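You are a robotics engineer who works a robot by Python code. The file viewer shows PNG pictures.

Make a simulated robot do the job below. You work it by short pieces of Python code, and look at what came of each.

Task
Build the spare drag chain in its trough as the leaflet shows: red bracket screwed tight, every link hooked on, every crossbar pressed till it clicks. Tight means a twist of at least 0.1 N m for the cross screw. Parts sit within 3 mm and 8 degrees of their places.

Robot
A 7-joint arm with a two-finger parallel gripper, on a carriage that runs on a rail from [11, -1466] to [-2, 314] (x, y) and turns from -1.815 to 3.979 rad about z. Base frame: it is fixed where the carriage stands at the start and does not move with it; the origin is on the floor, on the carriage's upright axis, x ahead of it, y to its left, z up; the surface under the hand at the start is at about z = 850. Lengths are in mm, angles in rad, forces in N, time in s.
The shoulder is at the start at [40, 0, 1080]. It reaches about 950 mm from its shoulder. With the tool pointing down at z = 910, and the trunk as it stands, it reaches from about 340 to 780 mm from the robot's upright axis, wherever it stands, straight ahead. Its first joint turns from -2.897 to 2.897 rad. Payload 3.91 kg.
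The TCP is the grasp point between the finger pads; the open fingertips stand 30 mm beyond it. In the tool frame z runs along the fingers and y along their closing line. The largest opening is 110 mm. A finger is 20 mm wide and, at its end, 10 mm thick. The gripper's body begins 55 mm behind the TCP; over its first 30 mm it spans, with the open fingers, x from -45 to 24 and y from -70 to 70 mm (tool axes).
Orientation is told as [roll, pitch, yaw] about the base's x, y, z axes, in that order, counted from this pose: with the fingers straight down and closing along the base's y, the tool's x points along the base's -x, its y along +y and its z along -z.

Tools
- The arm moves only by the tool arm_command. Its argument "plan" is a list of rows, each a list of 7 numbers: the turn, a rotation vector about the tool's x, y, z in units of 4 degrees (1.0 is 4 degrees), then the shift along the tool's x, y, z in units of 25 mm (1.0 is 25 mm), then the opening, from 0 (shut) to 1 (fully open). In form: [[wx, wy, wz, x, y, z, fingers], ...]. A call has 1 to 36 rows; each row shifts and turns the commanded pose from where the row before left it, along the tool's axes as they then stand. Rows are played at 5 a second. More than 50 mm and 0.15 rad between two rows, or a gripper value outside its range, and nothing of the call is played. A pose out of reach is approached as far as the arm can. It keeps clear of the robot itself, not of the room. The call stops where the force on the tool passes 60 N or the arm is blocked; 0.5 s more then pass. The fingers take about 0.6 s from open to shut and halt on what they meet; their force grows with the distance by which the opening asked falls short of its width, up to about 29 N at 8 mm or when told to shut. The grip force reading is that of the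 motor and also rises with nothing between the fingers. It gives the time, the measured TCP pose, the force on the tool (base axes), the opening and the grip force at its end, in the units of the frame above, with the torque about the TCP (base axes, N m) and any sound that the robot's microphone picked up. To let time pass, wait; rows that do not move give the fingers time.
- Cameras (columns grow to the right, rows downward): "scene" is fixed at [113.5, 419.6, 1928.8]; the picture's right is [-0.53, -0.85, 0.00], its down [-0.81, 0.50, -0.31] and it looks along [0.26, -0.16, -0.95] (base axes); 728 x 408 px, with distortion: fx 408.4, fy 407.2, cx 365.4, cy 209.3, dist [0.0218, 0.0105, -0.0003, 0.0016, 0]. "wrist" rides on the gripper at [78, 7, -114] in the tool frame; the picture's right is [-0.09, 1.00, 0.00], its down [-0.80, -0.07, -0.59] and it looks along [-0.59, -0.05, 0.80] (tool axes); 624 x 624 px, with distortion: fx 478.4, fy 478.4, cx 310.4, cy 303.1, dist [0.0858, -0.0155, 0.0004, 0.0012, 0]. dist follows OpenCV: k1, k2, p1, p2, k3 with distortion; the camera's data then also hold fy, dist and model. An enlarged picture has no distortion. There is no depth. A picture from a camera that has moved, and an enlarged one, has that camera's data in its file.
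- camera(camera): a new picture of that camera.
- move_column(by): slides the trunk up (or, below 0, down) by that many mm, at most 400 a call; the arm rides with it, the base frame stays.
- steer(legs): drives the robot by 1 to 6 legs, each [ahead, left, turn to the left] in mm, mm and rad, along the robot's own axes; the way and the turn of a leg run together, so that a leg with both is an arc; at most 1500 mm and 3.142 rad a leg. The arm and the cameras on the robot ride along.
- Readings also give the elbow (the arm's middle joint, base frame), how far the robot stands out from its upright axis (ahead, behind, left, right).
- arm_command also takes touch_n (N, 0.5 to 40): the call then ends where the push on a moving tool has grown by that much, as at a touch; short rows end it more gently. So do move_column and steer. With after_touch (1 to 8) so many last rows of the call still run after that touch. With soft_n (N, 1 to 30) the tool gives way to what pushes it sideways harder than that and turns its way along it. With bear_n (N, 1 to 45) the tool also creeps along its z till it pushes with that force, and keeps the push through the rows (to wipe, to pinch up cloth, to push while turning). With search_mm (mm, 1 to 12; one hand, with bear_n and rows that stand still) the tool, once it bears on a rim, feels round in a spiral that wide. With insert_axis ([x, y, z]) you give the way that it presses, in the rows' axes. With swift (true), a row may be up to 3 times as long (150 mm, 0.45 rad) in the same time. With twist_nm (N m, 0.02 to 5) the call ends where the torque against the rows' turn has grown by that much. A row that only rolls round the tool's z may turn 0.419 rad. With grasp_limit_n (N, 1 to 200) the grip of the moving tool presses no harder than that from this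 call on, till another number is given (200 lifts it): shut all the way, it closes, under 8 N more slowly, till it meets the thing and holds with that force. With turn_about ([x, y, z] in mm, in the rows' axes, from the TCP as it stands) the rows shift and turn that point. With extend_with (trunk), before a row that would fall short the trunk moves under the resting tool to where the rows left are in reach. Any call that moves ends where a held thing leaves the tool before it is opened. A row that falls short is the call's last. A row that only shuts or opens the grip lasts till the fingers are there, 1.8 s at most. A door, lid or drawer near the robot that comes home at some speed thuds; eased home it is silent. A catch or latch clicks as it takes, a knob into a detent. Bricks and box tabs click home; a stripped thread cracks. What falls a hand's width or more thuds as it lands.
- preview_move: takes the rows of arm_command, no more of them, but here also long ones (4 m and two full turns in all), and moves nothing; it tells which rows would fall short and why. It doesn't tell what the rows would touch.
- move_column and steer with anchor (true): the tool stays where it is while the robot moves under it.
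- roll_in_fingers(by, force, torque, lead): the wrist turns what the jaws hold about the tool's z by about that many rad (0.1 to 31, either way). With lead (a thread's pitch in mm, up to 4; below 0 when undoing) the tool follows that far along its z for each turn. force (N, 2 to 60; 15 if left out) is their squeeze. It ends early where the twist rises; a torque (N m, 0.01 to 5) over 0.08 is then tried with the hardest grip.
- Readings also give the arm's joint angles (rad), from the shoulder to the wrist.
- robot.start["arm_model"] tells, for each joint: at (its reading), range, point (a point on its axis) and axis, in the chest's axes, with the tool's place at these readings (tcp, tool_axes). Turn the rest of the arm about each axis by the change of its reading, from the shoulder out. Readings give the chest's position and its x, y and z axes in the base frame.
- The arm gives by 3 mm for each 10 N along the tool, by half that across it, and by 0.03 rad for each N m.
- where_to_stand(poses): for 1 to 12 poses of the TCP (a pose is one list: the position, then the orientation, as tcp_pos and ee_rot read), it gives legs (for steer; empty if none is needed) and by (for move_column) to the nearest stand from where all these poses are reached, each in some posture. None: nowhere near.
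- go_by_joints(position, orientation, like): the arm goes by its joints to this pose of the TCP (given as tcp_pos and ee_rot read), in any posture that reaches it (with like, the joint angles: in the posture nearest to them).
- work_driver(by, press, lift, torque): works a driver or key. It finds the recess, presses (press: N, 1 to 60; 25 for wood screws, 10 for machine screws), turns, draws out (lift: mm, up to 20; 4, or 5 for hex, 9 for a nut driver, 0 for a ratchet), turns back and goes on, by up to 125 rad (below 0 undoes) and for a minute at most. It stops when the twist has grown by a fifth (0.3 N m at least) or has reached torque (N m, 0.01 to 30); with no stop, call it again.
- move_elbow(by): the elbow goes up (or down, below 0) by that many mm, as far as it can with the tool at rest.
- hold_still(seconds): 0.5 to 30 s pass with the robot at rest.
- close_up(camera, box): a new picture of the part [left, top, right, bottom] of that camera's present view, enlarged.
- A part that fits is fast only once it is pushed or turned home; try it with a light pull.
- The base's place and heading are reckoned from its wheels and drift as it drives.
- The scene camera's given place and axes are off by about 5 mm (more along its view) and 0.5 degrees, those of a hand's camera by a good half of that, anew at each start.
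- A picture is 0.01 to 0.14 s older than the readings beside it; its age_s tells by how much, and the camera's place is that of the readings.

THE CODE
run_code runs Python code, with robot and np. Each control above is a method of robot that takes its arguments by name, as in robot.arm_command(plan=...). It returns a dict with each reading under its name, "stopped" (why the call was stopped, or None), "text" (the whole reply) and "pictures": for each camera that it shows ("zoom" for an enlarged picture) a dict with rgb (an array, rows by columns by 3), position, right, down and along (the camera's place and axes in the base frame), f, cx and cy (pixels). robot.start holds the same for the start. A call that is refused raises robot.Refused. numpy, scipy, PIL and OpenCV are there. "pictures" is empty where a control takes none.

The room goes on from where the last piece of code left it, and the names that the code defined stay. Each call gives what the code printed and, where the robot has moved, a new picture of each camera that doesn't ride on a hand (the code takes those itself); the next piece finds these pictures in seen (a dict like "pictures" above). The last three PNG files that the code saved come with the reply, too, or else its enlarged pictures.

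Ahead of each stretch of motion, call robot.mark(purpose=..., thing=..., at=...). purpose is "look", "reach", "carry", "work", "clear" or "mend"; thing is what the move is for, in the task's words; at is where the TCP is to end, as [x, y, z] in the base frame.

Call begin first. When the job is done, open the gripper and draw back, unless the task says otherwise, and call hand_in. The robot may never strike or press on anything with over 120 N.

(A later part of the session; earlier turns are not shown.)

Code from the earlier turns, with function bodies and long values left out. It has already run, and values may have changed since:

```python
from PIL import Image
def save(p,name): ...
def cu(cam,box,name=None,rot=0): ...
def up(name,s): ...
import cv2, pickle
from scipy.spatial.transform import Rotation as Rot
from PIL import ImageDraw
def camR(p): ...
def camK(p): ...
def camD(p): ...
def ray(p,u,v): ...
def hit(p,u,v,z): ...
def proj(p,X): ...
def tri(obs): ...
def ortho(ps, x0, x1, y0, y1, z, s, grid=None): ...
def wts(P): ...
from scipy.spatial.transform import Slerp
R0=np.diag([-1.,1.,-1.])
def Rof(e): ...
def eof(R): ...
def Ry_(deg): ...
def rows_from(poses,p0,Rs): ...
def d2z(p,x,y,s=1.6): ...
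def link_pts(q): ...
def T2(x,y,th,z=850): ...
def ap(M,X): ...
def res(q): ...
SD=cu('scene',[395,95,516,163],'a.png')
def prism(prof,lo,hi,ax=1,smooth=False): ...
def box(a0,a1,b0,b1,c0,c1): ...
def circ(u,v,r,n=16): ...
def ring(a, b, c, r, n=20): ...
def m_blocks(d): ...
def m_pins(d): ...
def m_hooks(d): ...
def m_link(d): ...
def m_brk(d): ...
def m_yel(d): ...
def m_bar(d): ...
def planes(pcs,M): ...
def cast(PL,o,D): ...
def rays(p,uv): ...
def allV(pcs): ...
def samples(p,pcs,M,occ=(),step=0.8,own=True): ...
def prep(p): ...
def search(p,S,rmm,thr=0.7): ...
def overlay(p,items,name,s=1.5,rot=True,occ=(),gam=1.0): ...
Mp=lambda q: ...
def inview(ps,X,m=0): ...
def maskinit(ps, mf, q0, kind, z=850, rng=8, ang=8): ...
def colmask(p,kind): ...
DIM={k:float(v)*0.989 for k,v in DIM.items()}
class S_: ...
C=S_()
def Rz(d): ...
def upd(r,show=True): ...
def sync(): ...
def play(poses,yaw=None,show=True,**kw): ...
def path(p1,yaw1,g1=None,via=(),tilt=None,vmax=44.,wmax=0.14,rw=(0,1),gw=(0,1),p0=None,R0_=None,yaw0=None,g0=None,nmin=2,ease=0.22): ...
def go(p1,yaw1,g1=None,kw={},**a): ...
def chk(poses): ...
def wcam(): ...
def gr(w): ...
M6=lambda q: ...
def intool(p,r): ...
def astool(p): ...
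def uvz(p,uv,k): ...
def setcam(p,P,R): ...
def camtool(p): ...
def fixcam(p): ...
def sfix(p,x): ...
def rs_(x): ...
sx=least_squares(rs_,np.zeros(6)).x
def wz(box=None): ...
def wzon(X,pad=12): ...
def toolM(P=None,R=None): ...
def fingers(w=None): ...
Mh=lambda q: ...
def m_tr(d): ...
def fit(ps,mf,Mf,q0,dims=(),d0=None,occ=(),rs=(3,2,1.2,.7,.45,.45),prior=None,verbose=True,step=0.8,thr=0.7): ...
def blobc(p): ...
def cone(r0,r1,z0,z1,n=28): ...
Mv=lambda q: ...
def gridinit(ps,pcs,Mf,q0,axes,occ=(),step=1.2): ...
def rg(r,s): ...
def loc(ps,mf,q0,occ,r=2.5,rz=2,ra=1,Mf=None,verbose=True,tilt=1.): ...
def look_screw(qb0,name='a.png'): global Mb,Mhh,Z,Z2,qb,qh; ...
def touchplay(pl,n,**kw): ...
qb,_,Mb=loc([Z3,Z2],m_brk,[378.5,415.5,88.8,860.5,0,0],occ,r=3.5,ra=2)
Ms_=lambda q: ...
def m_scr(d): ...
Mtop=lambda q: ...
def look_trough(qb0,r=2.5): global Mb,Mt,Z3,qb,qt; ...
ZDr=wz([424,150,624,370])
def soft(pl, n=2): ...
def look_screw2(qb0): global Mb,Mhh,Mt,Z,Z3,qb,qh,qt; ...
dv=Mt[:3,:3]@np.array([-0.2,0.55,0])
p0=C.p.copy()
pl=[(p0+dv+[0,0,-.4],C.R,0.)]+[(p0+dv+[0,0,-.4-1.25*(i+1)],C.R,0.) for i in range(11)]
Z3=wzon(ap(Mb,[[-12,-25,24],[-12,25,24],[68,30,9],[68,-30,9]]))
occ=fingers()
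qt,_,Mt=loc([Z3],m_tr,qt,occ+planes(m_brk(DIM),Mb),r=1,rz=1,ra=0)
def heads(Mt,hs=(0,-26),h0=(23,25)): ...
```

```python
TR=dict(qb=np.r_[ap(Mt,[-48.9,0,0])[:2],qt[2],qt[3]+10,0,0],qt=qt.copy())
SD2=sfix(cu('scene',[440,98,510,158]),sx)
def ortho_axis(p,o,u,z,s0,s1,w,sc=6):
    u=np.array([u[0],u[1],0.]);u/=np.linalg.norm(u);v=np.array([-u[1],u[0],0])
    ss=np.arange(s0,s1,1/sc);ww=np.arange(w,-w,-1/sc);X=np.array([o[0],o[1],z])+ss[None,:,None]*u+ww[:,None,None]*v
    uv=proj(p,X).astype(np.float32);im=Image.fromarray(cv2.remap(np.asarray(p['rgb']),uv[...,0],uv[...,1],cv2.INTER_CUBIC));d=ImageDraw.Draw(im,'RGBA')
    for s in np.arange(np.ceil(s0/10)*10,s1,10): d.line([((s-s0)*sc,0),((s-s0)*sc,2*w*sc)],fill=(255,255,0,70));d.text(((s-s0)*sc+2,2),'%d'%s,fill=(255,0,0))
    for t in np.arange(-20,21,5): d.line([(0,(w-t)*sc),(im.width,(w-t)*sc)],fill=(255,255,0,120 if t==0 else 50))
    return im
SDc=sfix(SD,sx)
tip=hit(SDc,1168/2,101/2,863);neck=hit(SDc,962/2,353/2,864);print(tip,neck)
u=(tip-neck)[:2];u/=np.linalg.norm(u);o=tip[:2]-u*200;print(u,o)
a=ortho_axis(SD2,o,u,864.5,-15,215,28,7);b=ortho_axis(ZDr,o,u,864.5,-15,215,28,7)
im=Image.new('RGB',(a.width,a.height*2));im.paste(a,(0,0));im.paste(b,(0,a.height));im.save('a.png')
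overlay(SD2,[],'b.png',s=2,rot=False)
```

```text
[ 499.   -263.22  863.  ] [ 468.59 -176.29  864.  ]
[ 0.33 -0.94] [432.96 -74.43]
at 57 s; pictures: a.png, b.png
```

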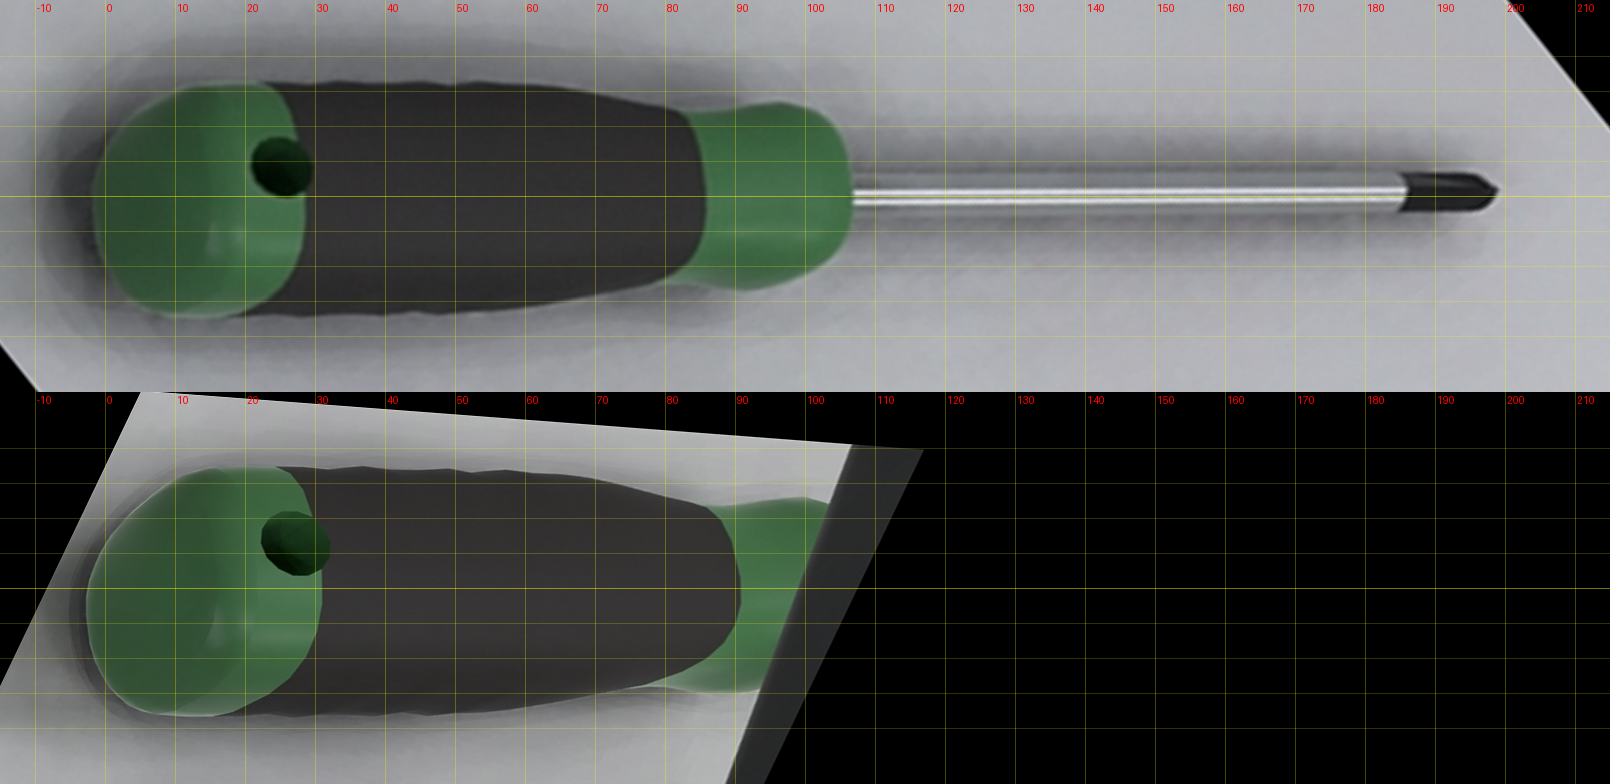

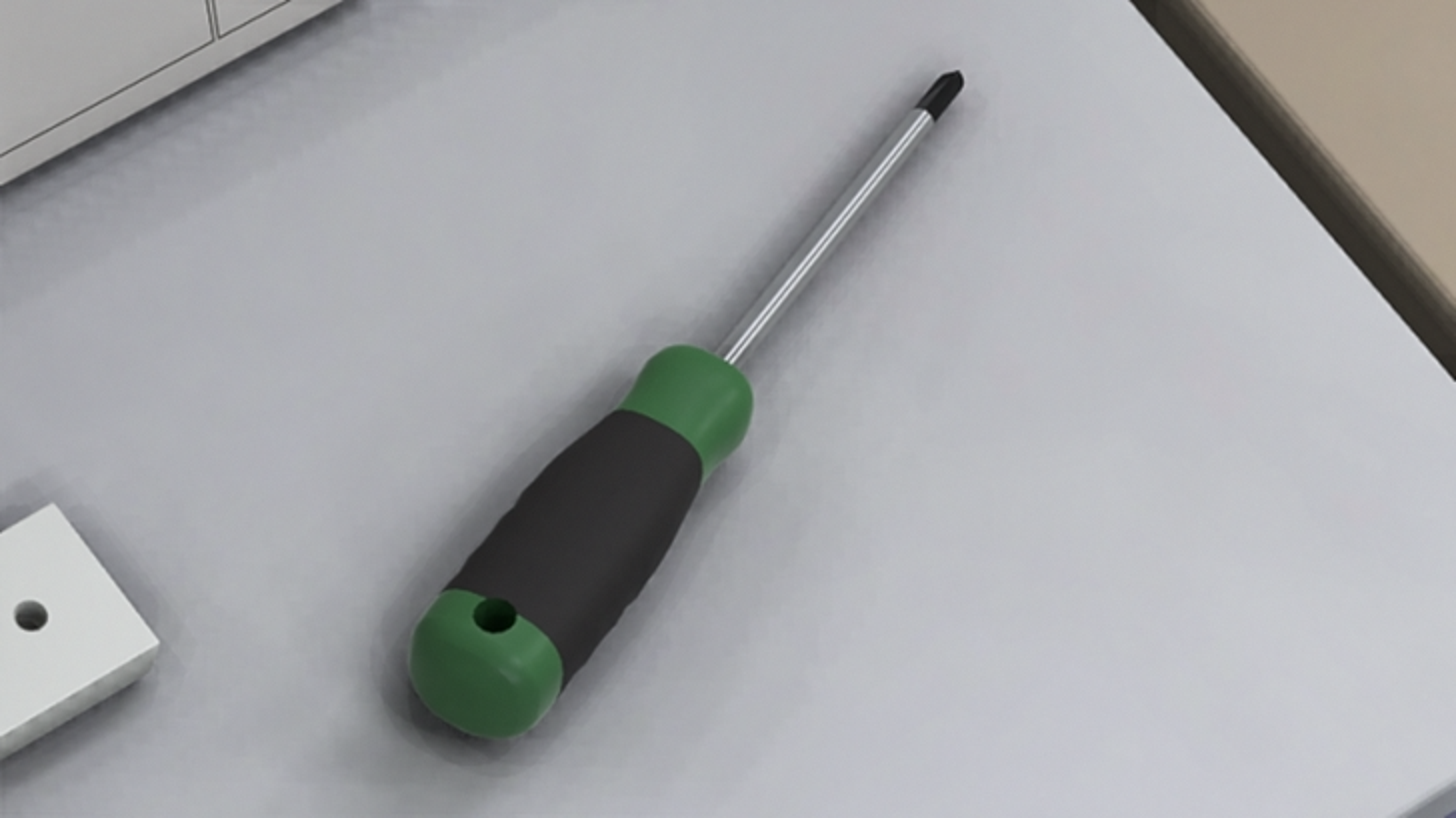

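```python
DU=np.array([0.334,-0.9426,0]);DO=np.array([432.6,-74.5,865.])
psi=np.degrees(np.arctan2(-DU[1],-DU[0]));TL=lambda a:Rof([0,np.radians(a),0])
Rg=Rz(psi)@TL(55);gp=DO+DU*30.5;gp[2]=878.6;print(psi,gp,Rg)
hv=gp+[0,0,32]-DU*18
pl=path(hv,psi,gr(52),via=[C.p+[0,0,90],[410,100,1020],hv+[0,0,60]-DU*20],tilt=TL(55),rw=(.06,.92),gw=(.2,.6));print(len(pl))
r=robot.preview_move(plan=rows_from(pl+[(gp,Rg,.5)],C.p,C.R));print(r['text'])
print(np.array([np.r_[p[0],p[1][:,2]] for p in pl[::3]]))
```

```text
109.51122467522929 [ 442.79 -103.25  878.6 ] [[ 0.19 -0.94  0.27]
 [-0.54 -0.33 -0.77]
 [ 0.82  0.   -0.57]]
30
every row is in reach
[[ 376.84  440.82  910.74    0.      0.     -1.  ]
 [ 382.25  385.2   978.45   -0.02    0.08   -1.  ]
 [ 388.22  323.85  997.6    -0.12    0.15   -0.98]
 [ 393.46  270.04 1004.96   -0.26    0.14   -0.96]
 [ 398.38  219.94 1008.62   -0.4     0.04   -0.92]
 [ 403.28  171.07 1010.48   -0.47   -0.15   -0.87]
 [ 408.4   121.39 1010.04   -0.45   -0.39   -0.81]
 [ 414.06   68.62 1005.84   -0.29   -0.61   -0.74]
 [ 420.92    9.13  993.08   -0.03   -0.75   -0.66]
 [ 431.68  -65.11  948.31    0.27   -0.77   -0.57]]
at 57 s; pictures: scene
```

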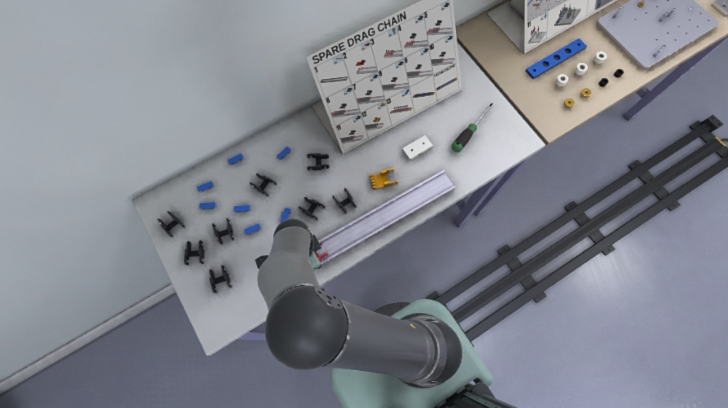

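```python
from scipy.interpolate import BSpline
def path(p1,yaw1,g1=None,via=(),R1=None,vmax=44.,wmax=0.14,rw=(0,1),gw=(0,1),p0=None,Ra=None,yaw0=None,g0=None,nmin=2,ease=0.22,tw=None):
    p0=C.p if p0 is None else np.array(p0,float);Ra=C.R if Ra is None else Ra;yaw0=C.yaw if yaw0 is None else yaw0;g0=C.g if g0 is None else g0;g1=g0 if g1 is None else g1
    cp=np.array([p0,*via,p1],float);u=np.linspace(0,1,401)
    k=min(2,len(cp)-1);kn=np.r_[[0]*k,np.linspace(0,1,len(cp)-k+1),[1]*k];X=BSpline(kn,cp,k)(u)
    L=np.r_[0,np.cumsum(np.linalg.norm(np.diff(X,axis=0),axis=1))];s=L/L[-1] if L[-1]>1e-6 else u
    A=Ra@Ry_(yaw0).T;B=np.eye(3) if R1 is None else R1@Ry_(yaw1).T;sl=Slerp([0,1],Rot.from_matrix([A,B]))
    def ramp(x,w): 
        x=np.clip((x-w[0])/(w[1]-w[0]),0,1); return x if tuple(w)==(0,1) else 0.5*x+0.5*x*x*(3-2*x)
    a=ramp(s,rw);at=ramp(s,tw or rw)
    Rs=sl(np.clip(at,0,1))*Rot.from_euler('z',(yaw0+a*(yaw1-yaw0))[:,None],degrees=True)*Rot.from_matrix(R0)
    dang=(Rs[:-1].inv()*Rs[1:]).magnitude()
    cost=np.r_[0,np.cumsum(np.maximum(np.diff(L)/vmax,dang/wmax)+1e-9)]
    tot=cost[-1];ne=min(2.0,max(1.0,ease*tot));n=max(nmin,int(np.ceil(tot+ne)));e=min(0.5,ne/n);t=np.arange(1,n+1)/n
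    f=np.where(t<e,t*t/(2*e),np.where(t>1-e,1-e-(1-t)**2/(2*e),t-e/2))/(1-e)
    uu=np.clip(np.interp(f*tot,cost,u),0,1);RR=Slerp(u,Rs)(uu).as_matrix()
    return [(np.array([np.interp(x,u,X[:,j]) for j in range(3)]),RR[i],g0+(g1-g0)*float(ramp(np.interp(x,u,s),gw))) for i,x in enumerate(uu)]
UP=np.array([0,0,1.])
pl=soft(path(hv,psi,gr(52),via=[C.p+UP*20,C.p+UP*70,[410,100,1010],hv+UP*50-DU*25],R1=Rg,rw=(.06,.92),tw=(.3,.95),gw=(.2,.6)),1);print(len(pl))
r=robot.preview_move(plan=rows_from(pl+[(gp,Rg,.5)],C.p,C.R));print(r['text'])
assert 'every row' in r['text']
robot.mark(purpose='reach',thing='screwdriver',at=gp.tolist())
r=play(pl,psi)
Wf=wz();overlay(Wf,[],'a.png',s=1.5)
Z=wz([150,20,470,340])
a=ortho_axis(Wf,DO,DU,865,-15,215,35,7);b=ortho_axis(Z,DO,DU,865,-15,215,35,7)
im=Image.new('RGB',(a.width,a.height*2));im.paste(a,(0,0));im.paste(b,(0,a.height));im.save('b.png')
```

```text
32
every row is in reach
t 63.9 tcp [435.7, -87.0, 908.4] rot [ -0.29  54.95 109.78] err [-1.1 -0.7 -2.2] F [0.3, 0.3, -0.2] T [-0.01, -0.04, 0.0] w 52.0 gf 0.1 q [-0.33  1.33 -1.26  2.13 -0.62 -0.51 -1.25] ["joints allow a turn about the tool's z of: [6.283, -2.443]"]
at 64 s; pictures: scene, a.png, b.png
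```

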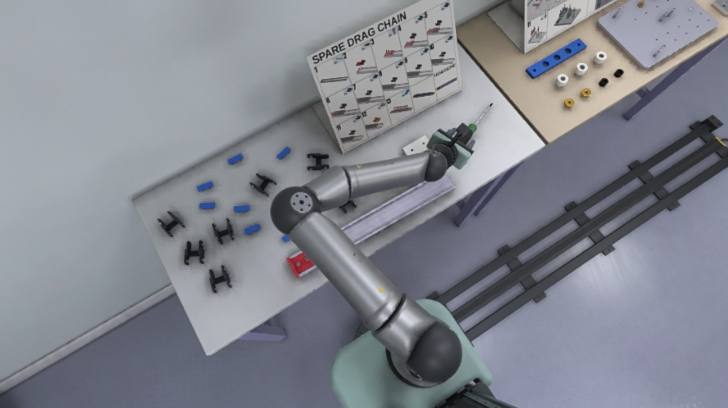

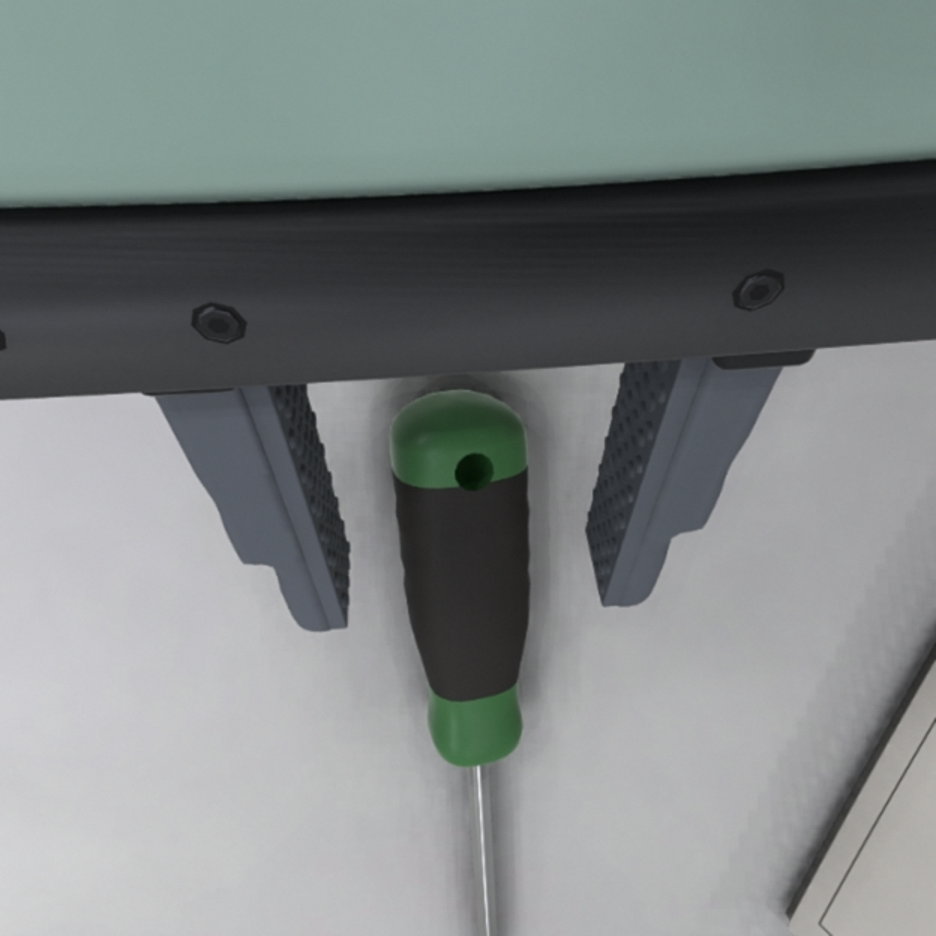

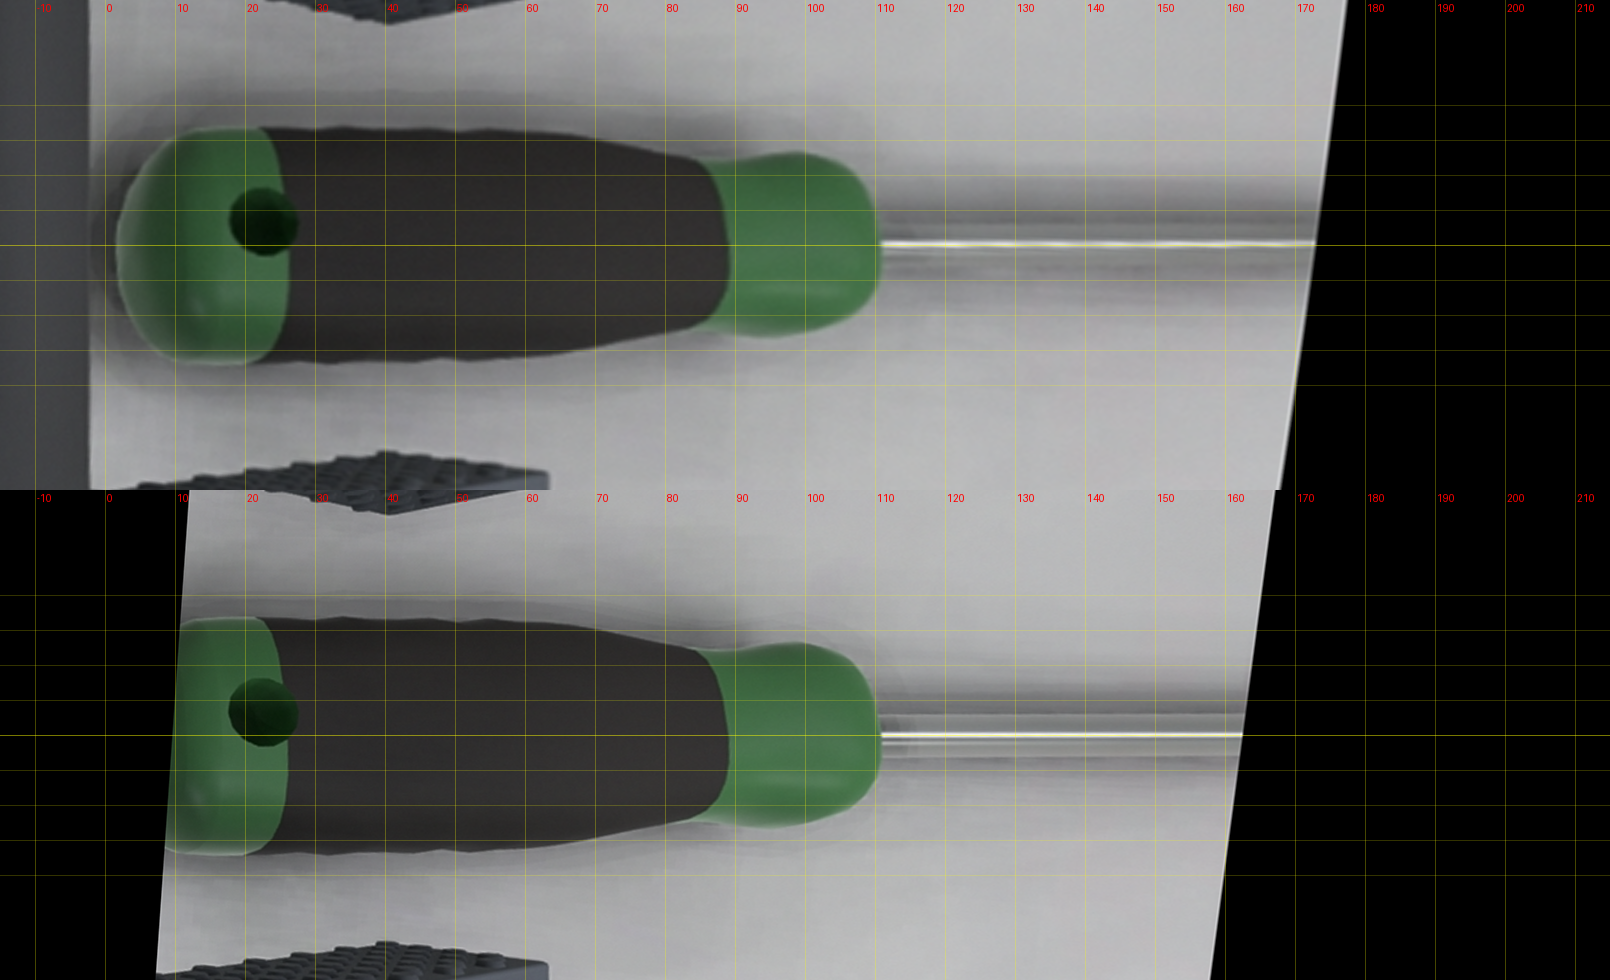

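```python
gp=DO+DU*31.5;gp[2]=879.6
pl=soft(path(gp,psi,gr(46),R1=Rg,vmax=9),1)
r=touchplay(pl,3)
Wf=wz();a=ortho_axis(Wf,DO,DU,865,-15,215,35,7);a.save('b.png')
if not r['stopped']:
    robot.mark(purpose='carry',thing='screwdriver',at=[500,20,1030])
    r=play([(C.p,C.R,0.)],grasp_limit_n=10)
Wg=wz();overlay(Wg,[],'a.png',s=1.5);b=ortho_axis(Wg,DO,DU,865,-15,215,35,7)
im=Image.new('RGB',(a.width,a.height*2));im.paste(a,(0,0));im.paste(b,(0,a.height));im.save('b.png');print(C.last['elbow'])
```

```text
t 66.0 tcp [446.0, -106.4, 877.6] rot [ -0.29  54.95 109.61] err [ 2.9 -2.2 -2. ] F [0.4, 1.0, -1.3] T [0.02, -0.03, -0.04] w 46.6 gf 0.1 q [-0.27  1.41 -1.22  2.05 -0.56 -0.51 -1.25] ["joints allow a turn about the tool's z of: [6.283, -2.443]"]
t 67.4 tcp [445.2, -105.2, 877.8] rot [ -0.29  54.95 109.61] err [ 2.1 -1.  -1.8] F [-0.4, 0.3, -0.2] T [0.01, 0.01, 0.03] w 34.1 gf 7.8 q [-0.28  1.41 -1.22  2.05 -0.56 -0.51 -1.25] ['mean force: [-0.17, 0.35, 0.03]', "joints allow a turn about the tool's z of: [6.283, -2.443]"]
[410.3, 386.7, 1125.5]
at 67 s; pictures: scene, a.png, b.png
```

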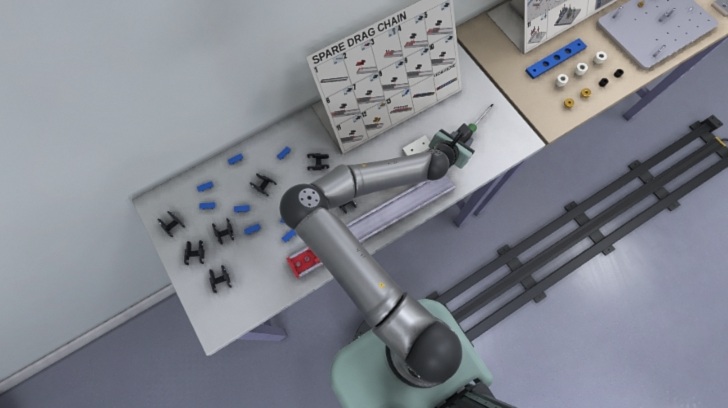

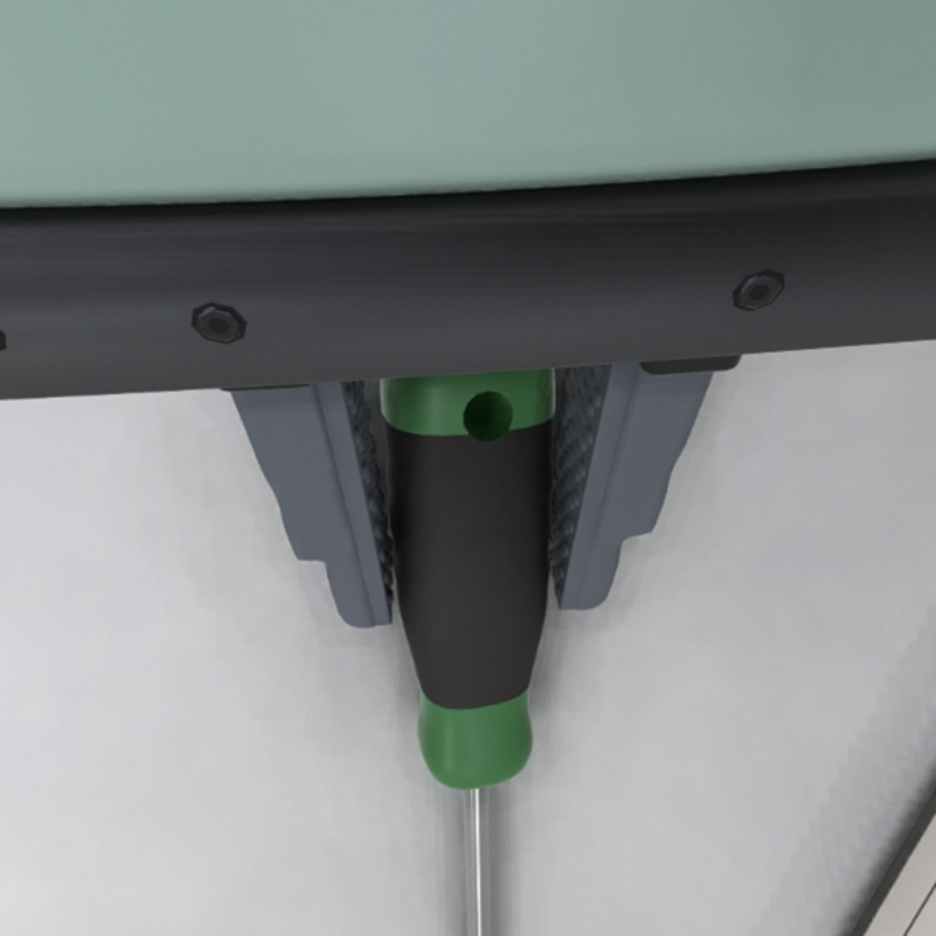

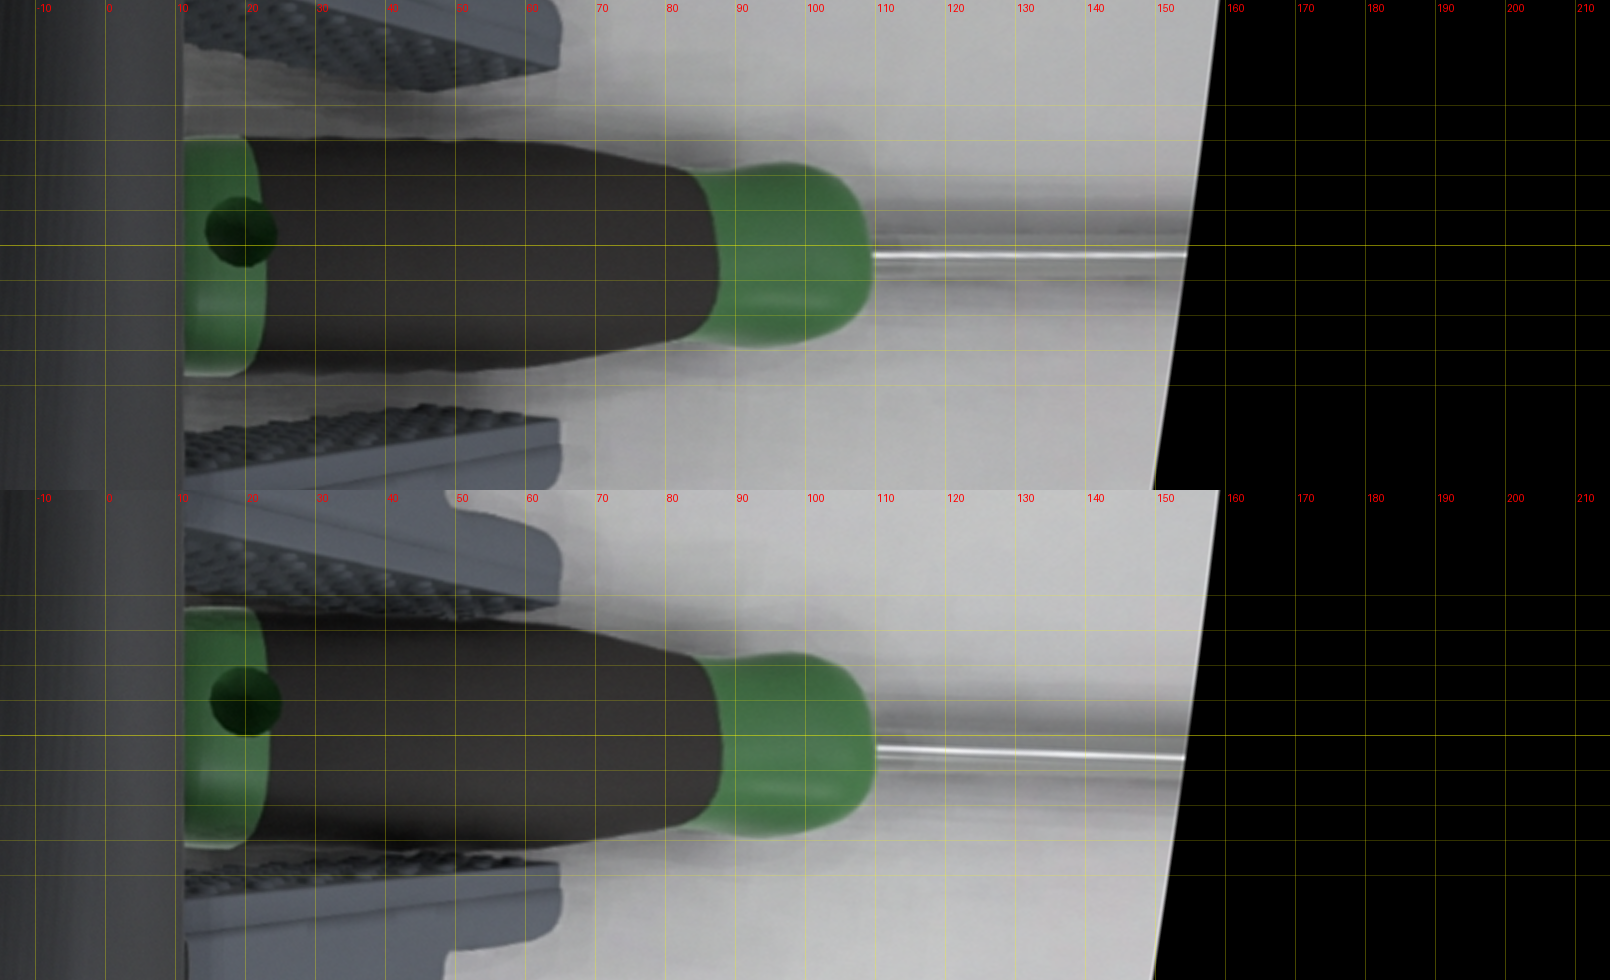

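```python
GP=dict(p=C.p.copy(),R=C.R.copy())
piv=np.array([-2,0,18.])
tipT=lambda d:piv+154*np.array([np.sin(np.radians(d)),0,np.cos(np.radians(d))])
tgt=np.array([535,165,1045.])
pl=soft(path(tgt,0,via=[C.p+UP*60,[470,-30,1050]],rw=(.25,1),tw=(.1,.85),wmax=.12),1);print(len(pl))
print(np.array([np.r_[p[0],p[0]+p[1]@tipT(35),(p[0]+p[1]@tipT(10))[2]] for p in pl[::2]]).round(0))
r=robot.preview_move(plan=rows_from(pl,C.p,C.R));print(r['text']);assert 'every row' in r['text']
r=play(pl,0);print(r['elbow'])
Wf=wz();overlay(Wf,[],'a.png',s=1.5)
```

```text
23
[[ 443. -104.  891.  499. -262.  879.  813.]
 [ 450.  -85.  963.  505. -241.  931.  868.]
 [ 458.  -63. 1001.  497. -215.  943.  884.]
 [ 467.  -38. 1019.  486. -185.  939.  887.]
 [ 475.  -14. 1029.  473. -149.  929.  884.]
 [ 483.   11. 1035.  461. -108.  918.  880.]
 [ 491.   35. 1039.  449.  -63.  910.  877.]
 [ 500.   60. 1042.  440.  -13.  904.  875.]
 [ 509.   87. 1044.  434.   41.  901.  875.]
 [ 520.  119. 1045.  436.   98.  901.  876.]
 [ 532.  157. 1045.  446.  155.  901.  876.]
 [ 535.  165. 1045.  449.  165.  901.  875.]]
every row is in reach
t 72.5 tcp [537.0, 164.8, 1044.8] rot [ 0.   -0.06  0.4 ] err [ 2.  -0.2 -0.2] F [0.1, -0.2, -1.4] T [-0.02, 0.01, -0.03] w 33.7 gf 8.7 q [-0.57  1.12 -1.59  1.69 -2.02 -1.54  2.02] ["joints allow a turn about the tool's z of: [1.047, -5.585]"]
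[346.5, 471.3, 1244.7]
at 72 s; pictures: scene, a.png
```

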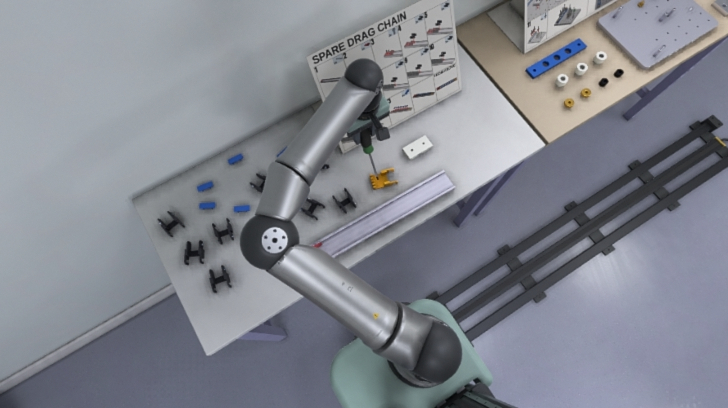

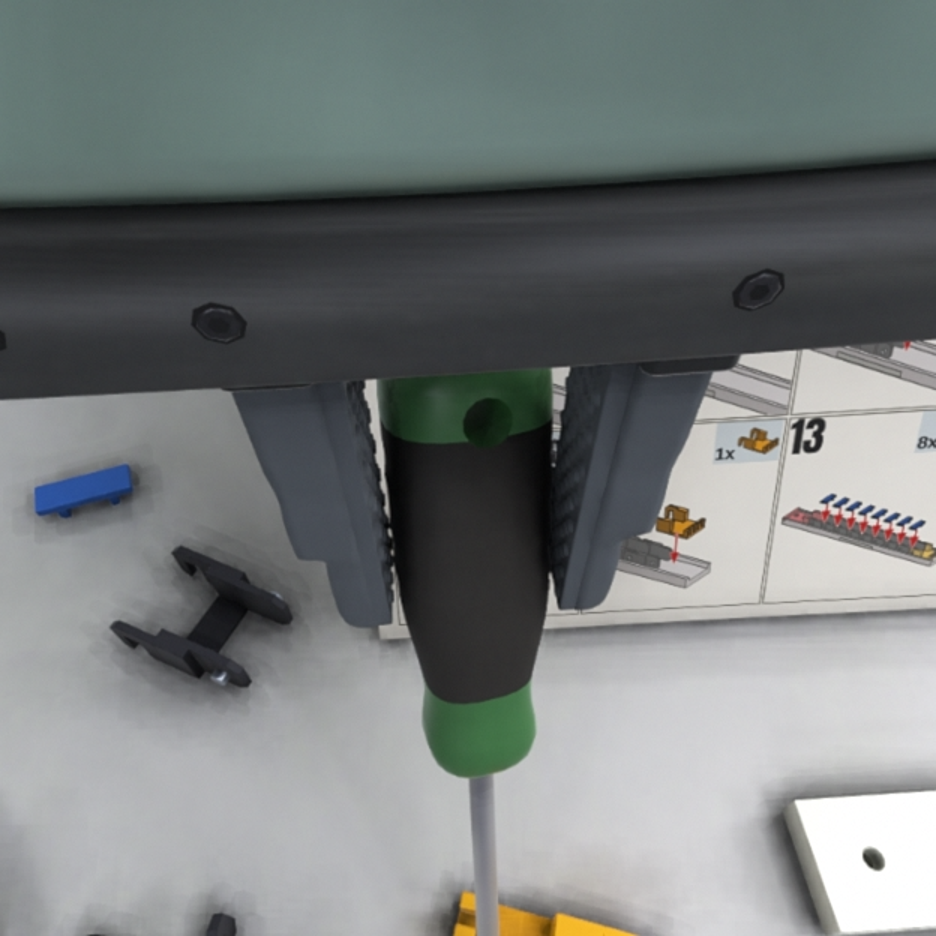

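```python
Zs=sfix(cu('scene',[345,125,405,190]),sx);overlay(Zs,[],'a.png',s=2,rot=False)
Zw=wz([200,0,400,200]);overlay(Zw,[],'b.png',s=1.5)
print(proj(Zs,[ap(toolM(),tipT(d)) for d in(25,30,35)])*2)
```

```text
[[742.13 656.94]
 [772.02 688.69]
 [801.1  717.05]]
at 72 s; pictures: a.png, b.png
```

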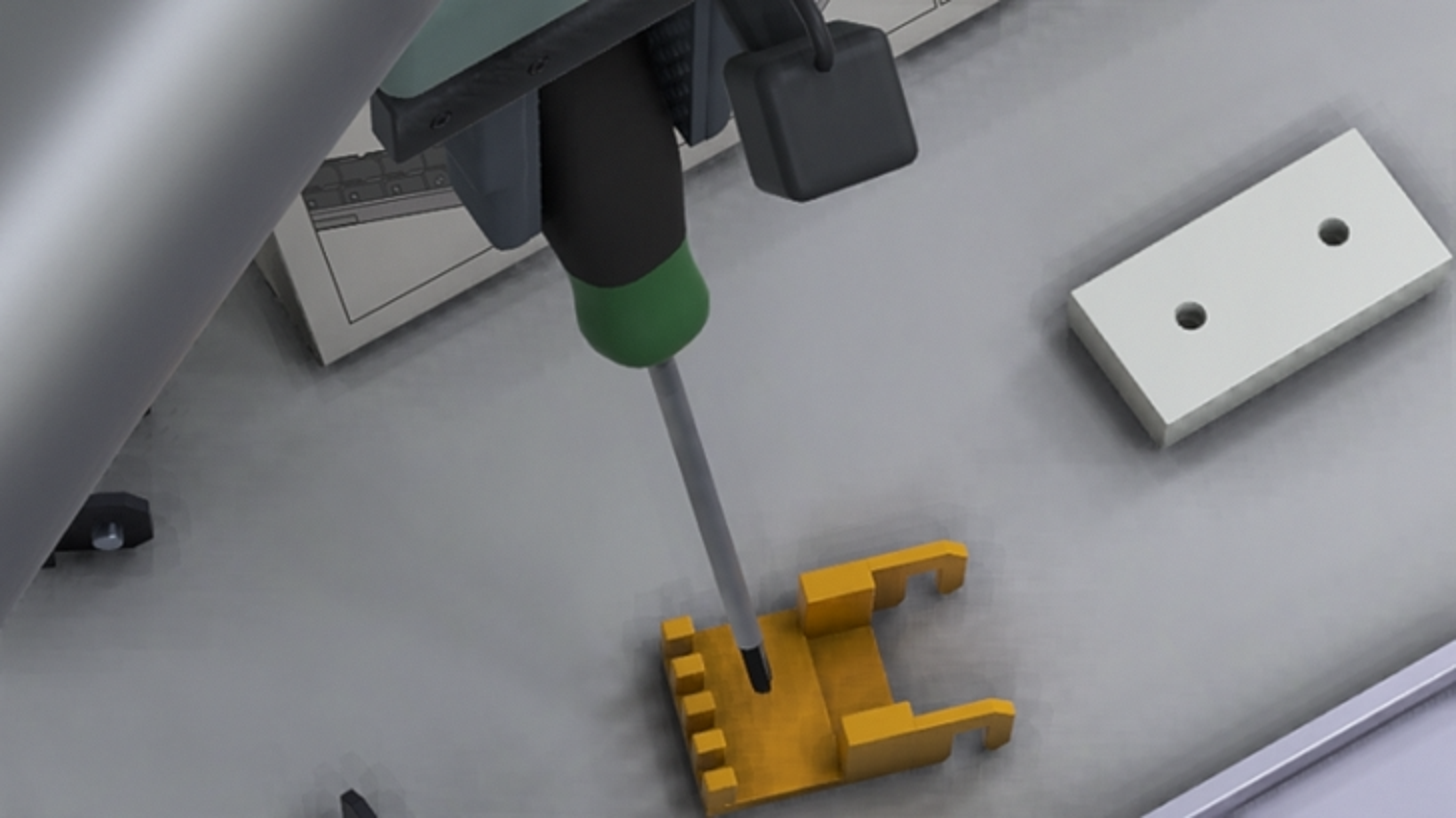

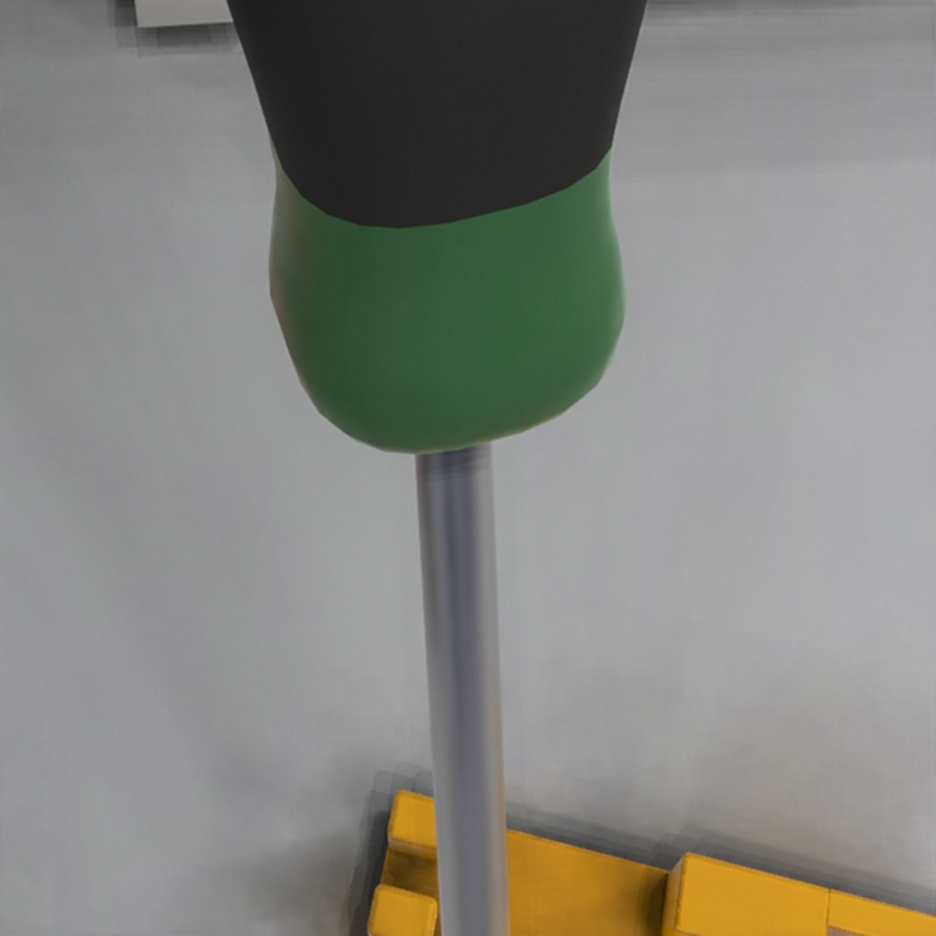

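```python
def lineplane(p,a,b):
    n=np.cross(ray(p,*a),ray(p,*b));n/=np.linalg.norm(n);return n,n@p['position']
def rayplane(p,uv,pl_):
    d=ray(p,*uv);return p['position']+d*(pl_[1]-pl_[0]@p['position'])/(pl_[0]@d)
PW=lineplane(Zw,d2z(Zw,454,470,1.5),d2z(Zw,474,930,1.5))
Ti=np.linalg.inv(toolM())
tp=ap(Ti,rayplane(Zs,(764/2,693/2),PW));nk=ap(Ti,rayplane(Zs,(663/2,368/2),PW));d=(tp-nk)/np.linalg.norm(tp-nk)
print(tp,nk,d,np.degrees(np.arctan2(d[0],d[2])),'at z=18:',tp+d*(18-tp[2])/d[2],np.linalg.norm(tp-piv))
```

```text
[ 73.33   0.92 156.14] [30.37  0.65 70.66] [0.45 0.   0.89] 26.682386399586306 at z=18: [ 3.91  0.49 18.  ] 157.34407232168863
at 72 s; pictures: none, as the robot has not moved
```

```python
def tippath(tip,p1,yaw1,**a):
    pl=path(p1,yaw1,p0=C.p+C.R@tip,**a);return [(p-R@tip,R,g) for p,R,g in pl]
tp=np.array([73.3,0.9,156.1]);R1=TL(-28)
pl=soft(tippath(tp,[540,160,858],0,via=[[505,163,900],[540,160,895]],R1=R1,vmax=25,wmax=.1,tw=(0,.85)),1)
print(np.array([np.r_[p[0],p[0]+p[1]@tp] for p in pl]).round(0))
r=robot.preview_move(plan=rows_from(pl,C.p,C.R));print(r['text']);assert 'every row' in r['text']
robot.mark(purpose='work',thing='screwdriver (swing it in line with the hand)',at=[540,160,1025])
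r=play(pl,0)
p0=C.p.copy();r=touchplay([(p0-UP*1.5*(i+1),C.R,0.) for i in range(10)],2.5)
print('tip',C.mp+C.mR@tp)
Wf=wz();overlay(Wf,[],'a.png',s=1.5)
cu('scene',[335,125,415,190],'b.png');up('b.png',2)
```

```text
[[ 539.  164. 1050.  471.  165.  891.]
 [ 542.  163. 1059.  489.  164.  895.]
 [ 541.  162. 1066.  504.  163.  897.]
 [ 539.  161. 1069.  519.  162.  898.]
 [ 536.  160. 1062.  534.  161.  890.]
 [ 531.  159. 1040.  540.  160.  868.]
 [ 531.  159. 1033.  540.  160.  861.]
 [ 531.  159. 1030.  540.  160.  858.]]
every row is in reach
t 74.6 tcp [530.1, 159.3, 1028.2] rot [ -0.06 -27.67   0.23] err [-1.3  0.2 -2. ] F [-1.3, -0.3, -1.0] T [0.0, 0.01, -0.01] w 33.7 gf 8.8 q [-0.68  1.01 -1.57  2.06 -1.57 -1.23  1.68] ["joints allow a turn about the tool's z of: [1.222, -4.712]"]
t 75.9 tcp [530.9, 158.3, 1025.5] rot [ -0.06 -27.79   0.23] err [-0.5 -0.8 10.3] F [0.3, -0.1, 0.9] T [-0.03, -0.03, -0.03] w 33.7 gf 8.5 q [-0.67  1.02 -1.56  2.06 -1.57 -1.23  1.67] ["joints allow a turn about the tool's z of: [1.222, -4.538]", "stopped in row 4: the force on the tool changed by as much as was asked; the commanded pose now lies on the row's line, as far along as the tool got"]
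STOPPED stopped in row 4: the force on the tool changed by as much as was asked; the commanded pose now lies on the row's line, as far along as the tool got
tip [538.83 159.08 853.23]
at 76 s; pictures: scene, a.png, b.png
```

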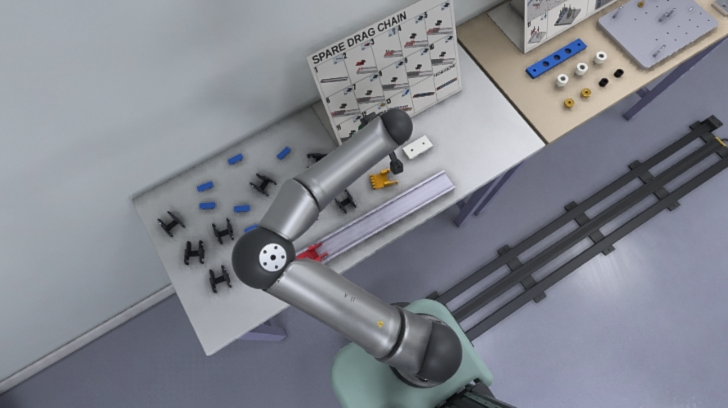

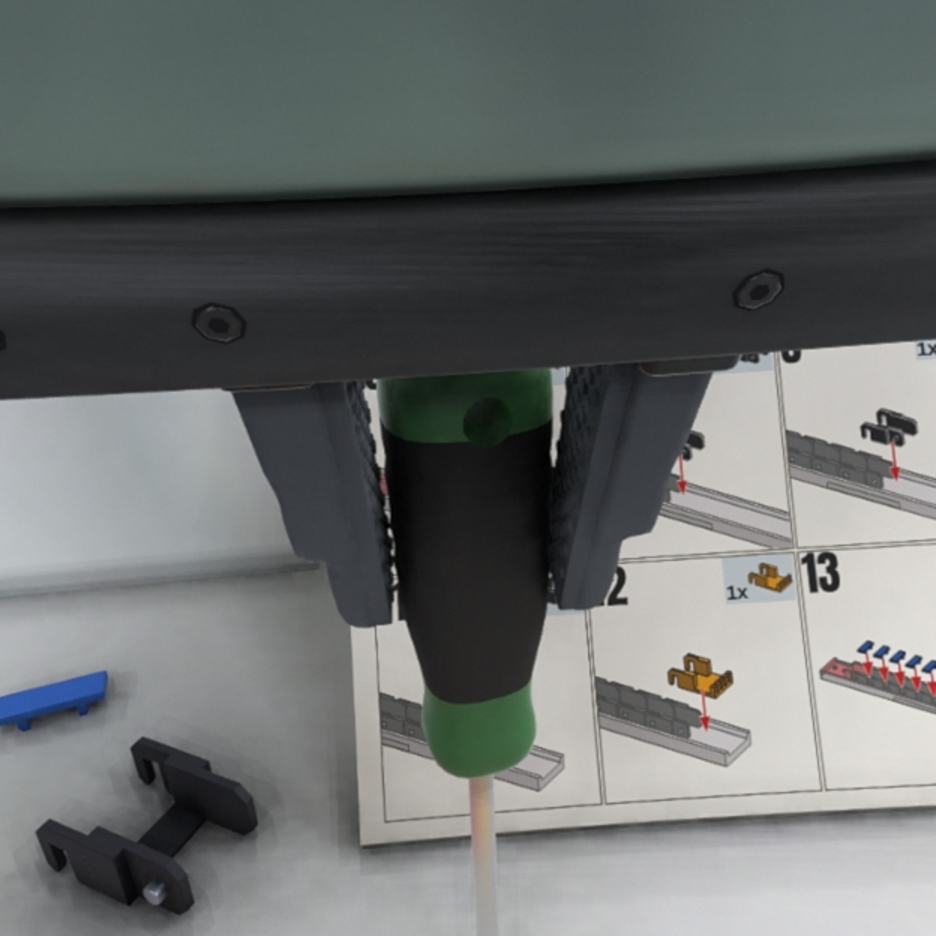

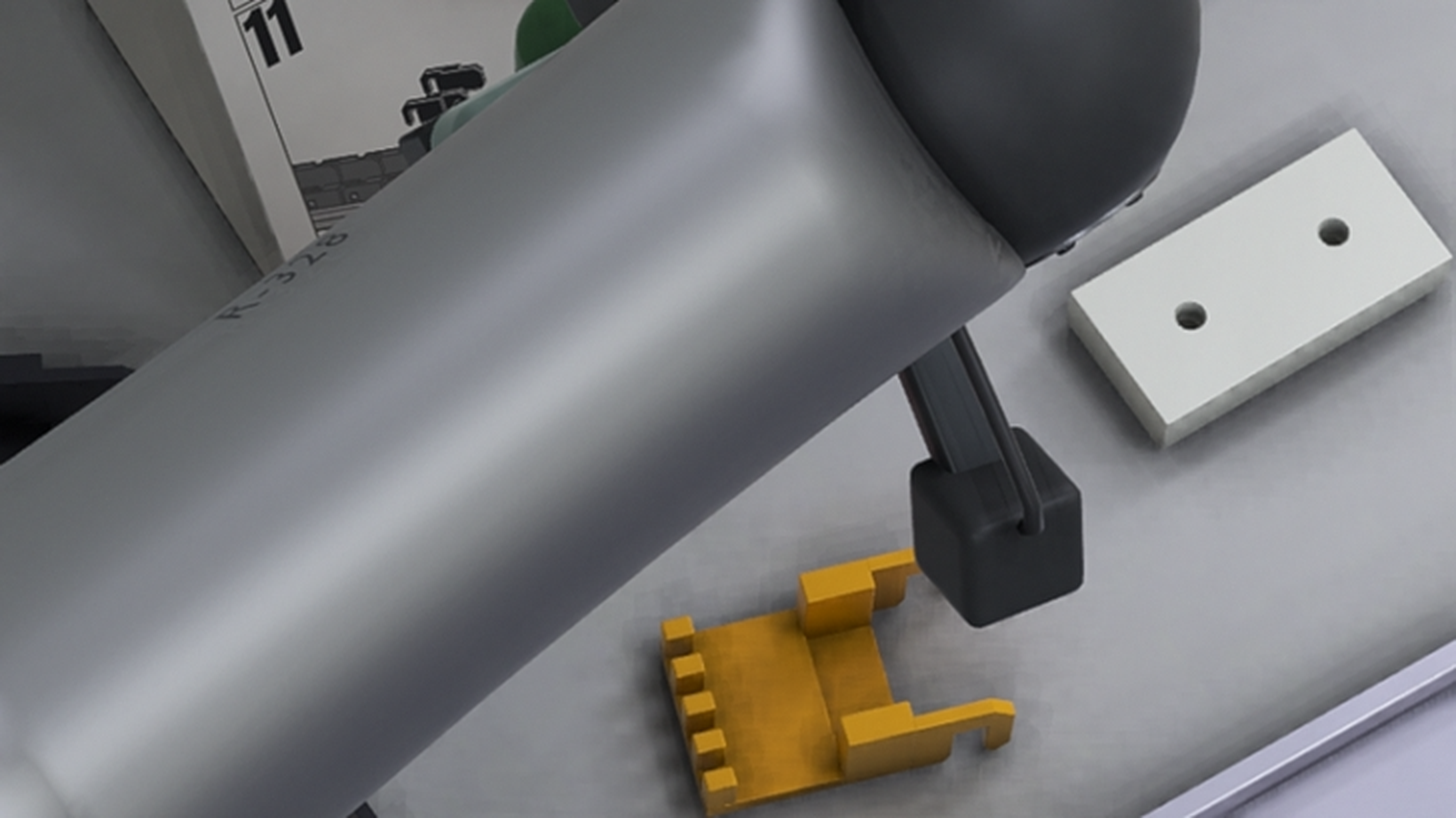

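```python
pv=np.array([0,0,21.]);pw=C.p+C.R@pv
pl=tippath(pv,[539.8,159.8,pw[2]],0,wmax=.06)
print(len(pl))
r=play(pl,0,bear_n=3)
C.p[2]=C.mp[2]
Zs=sfix(cu('scene',[345,125,405,190]),sx);overlay(Zs,[],'b.png',s=2,rot=False)
Zw=wz([190,30,430,270]);overlay(Zw,[],'a.png',s=2)
print(2*(623-proj(Zw,ap(toolM(),[[0,0,178],[0,0,100],[3,0,178]]))))
```

```text
10
t 78.5 tcp [540.8, 159.3, 1028.1] rot [ 0.17 -0.4   0.17] err [ 1.  -0.5  0.1] F [0.9, -0.2, 2.5] T [0.06, -0.05, -0.02] w 32.7 gf 8.3 q [-0.55  1.12 -1.54  1.69 -2.01 -1.49  2.03] ["joints allow a turn about the tool's z of: [1.047, -5.585]"]
[[626.22 822.88]
 [627.15 569.17]
 [628.67 851.13]]
at 79 s; pictures: scene, b.png, a.png
```

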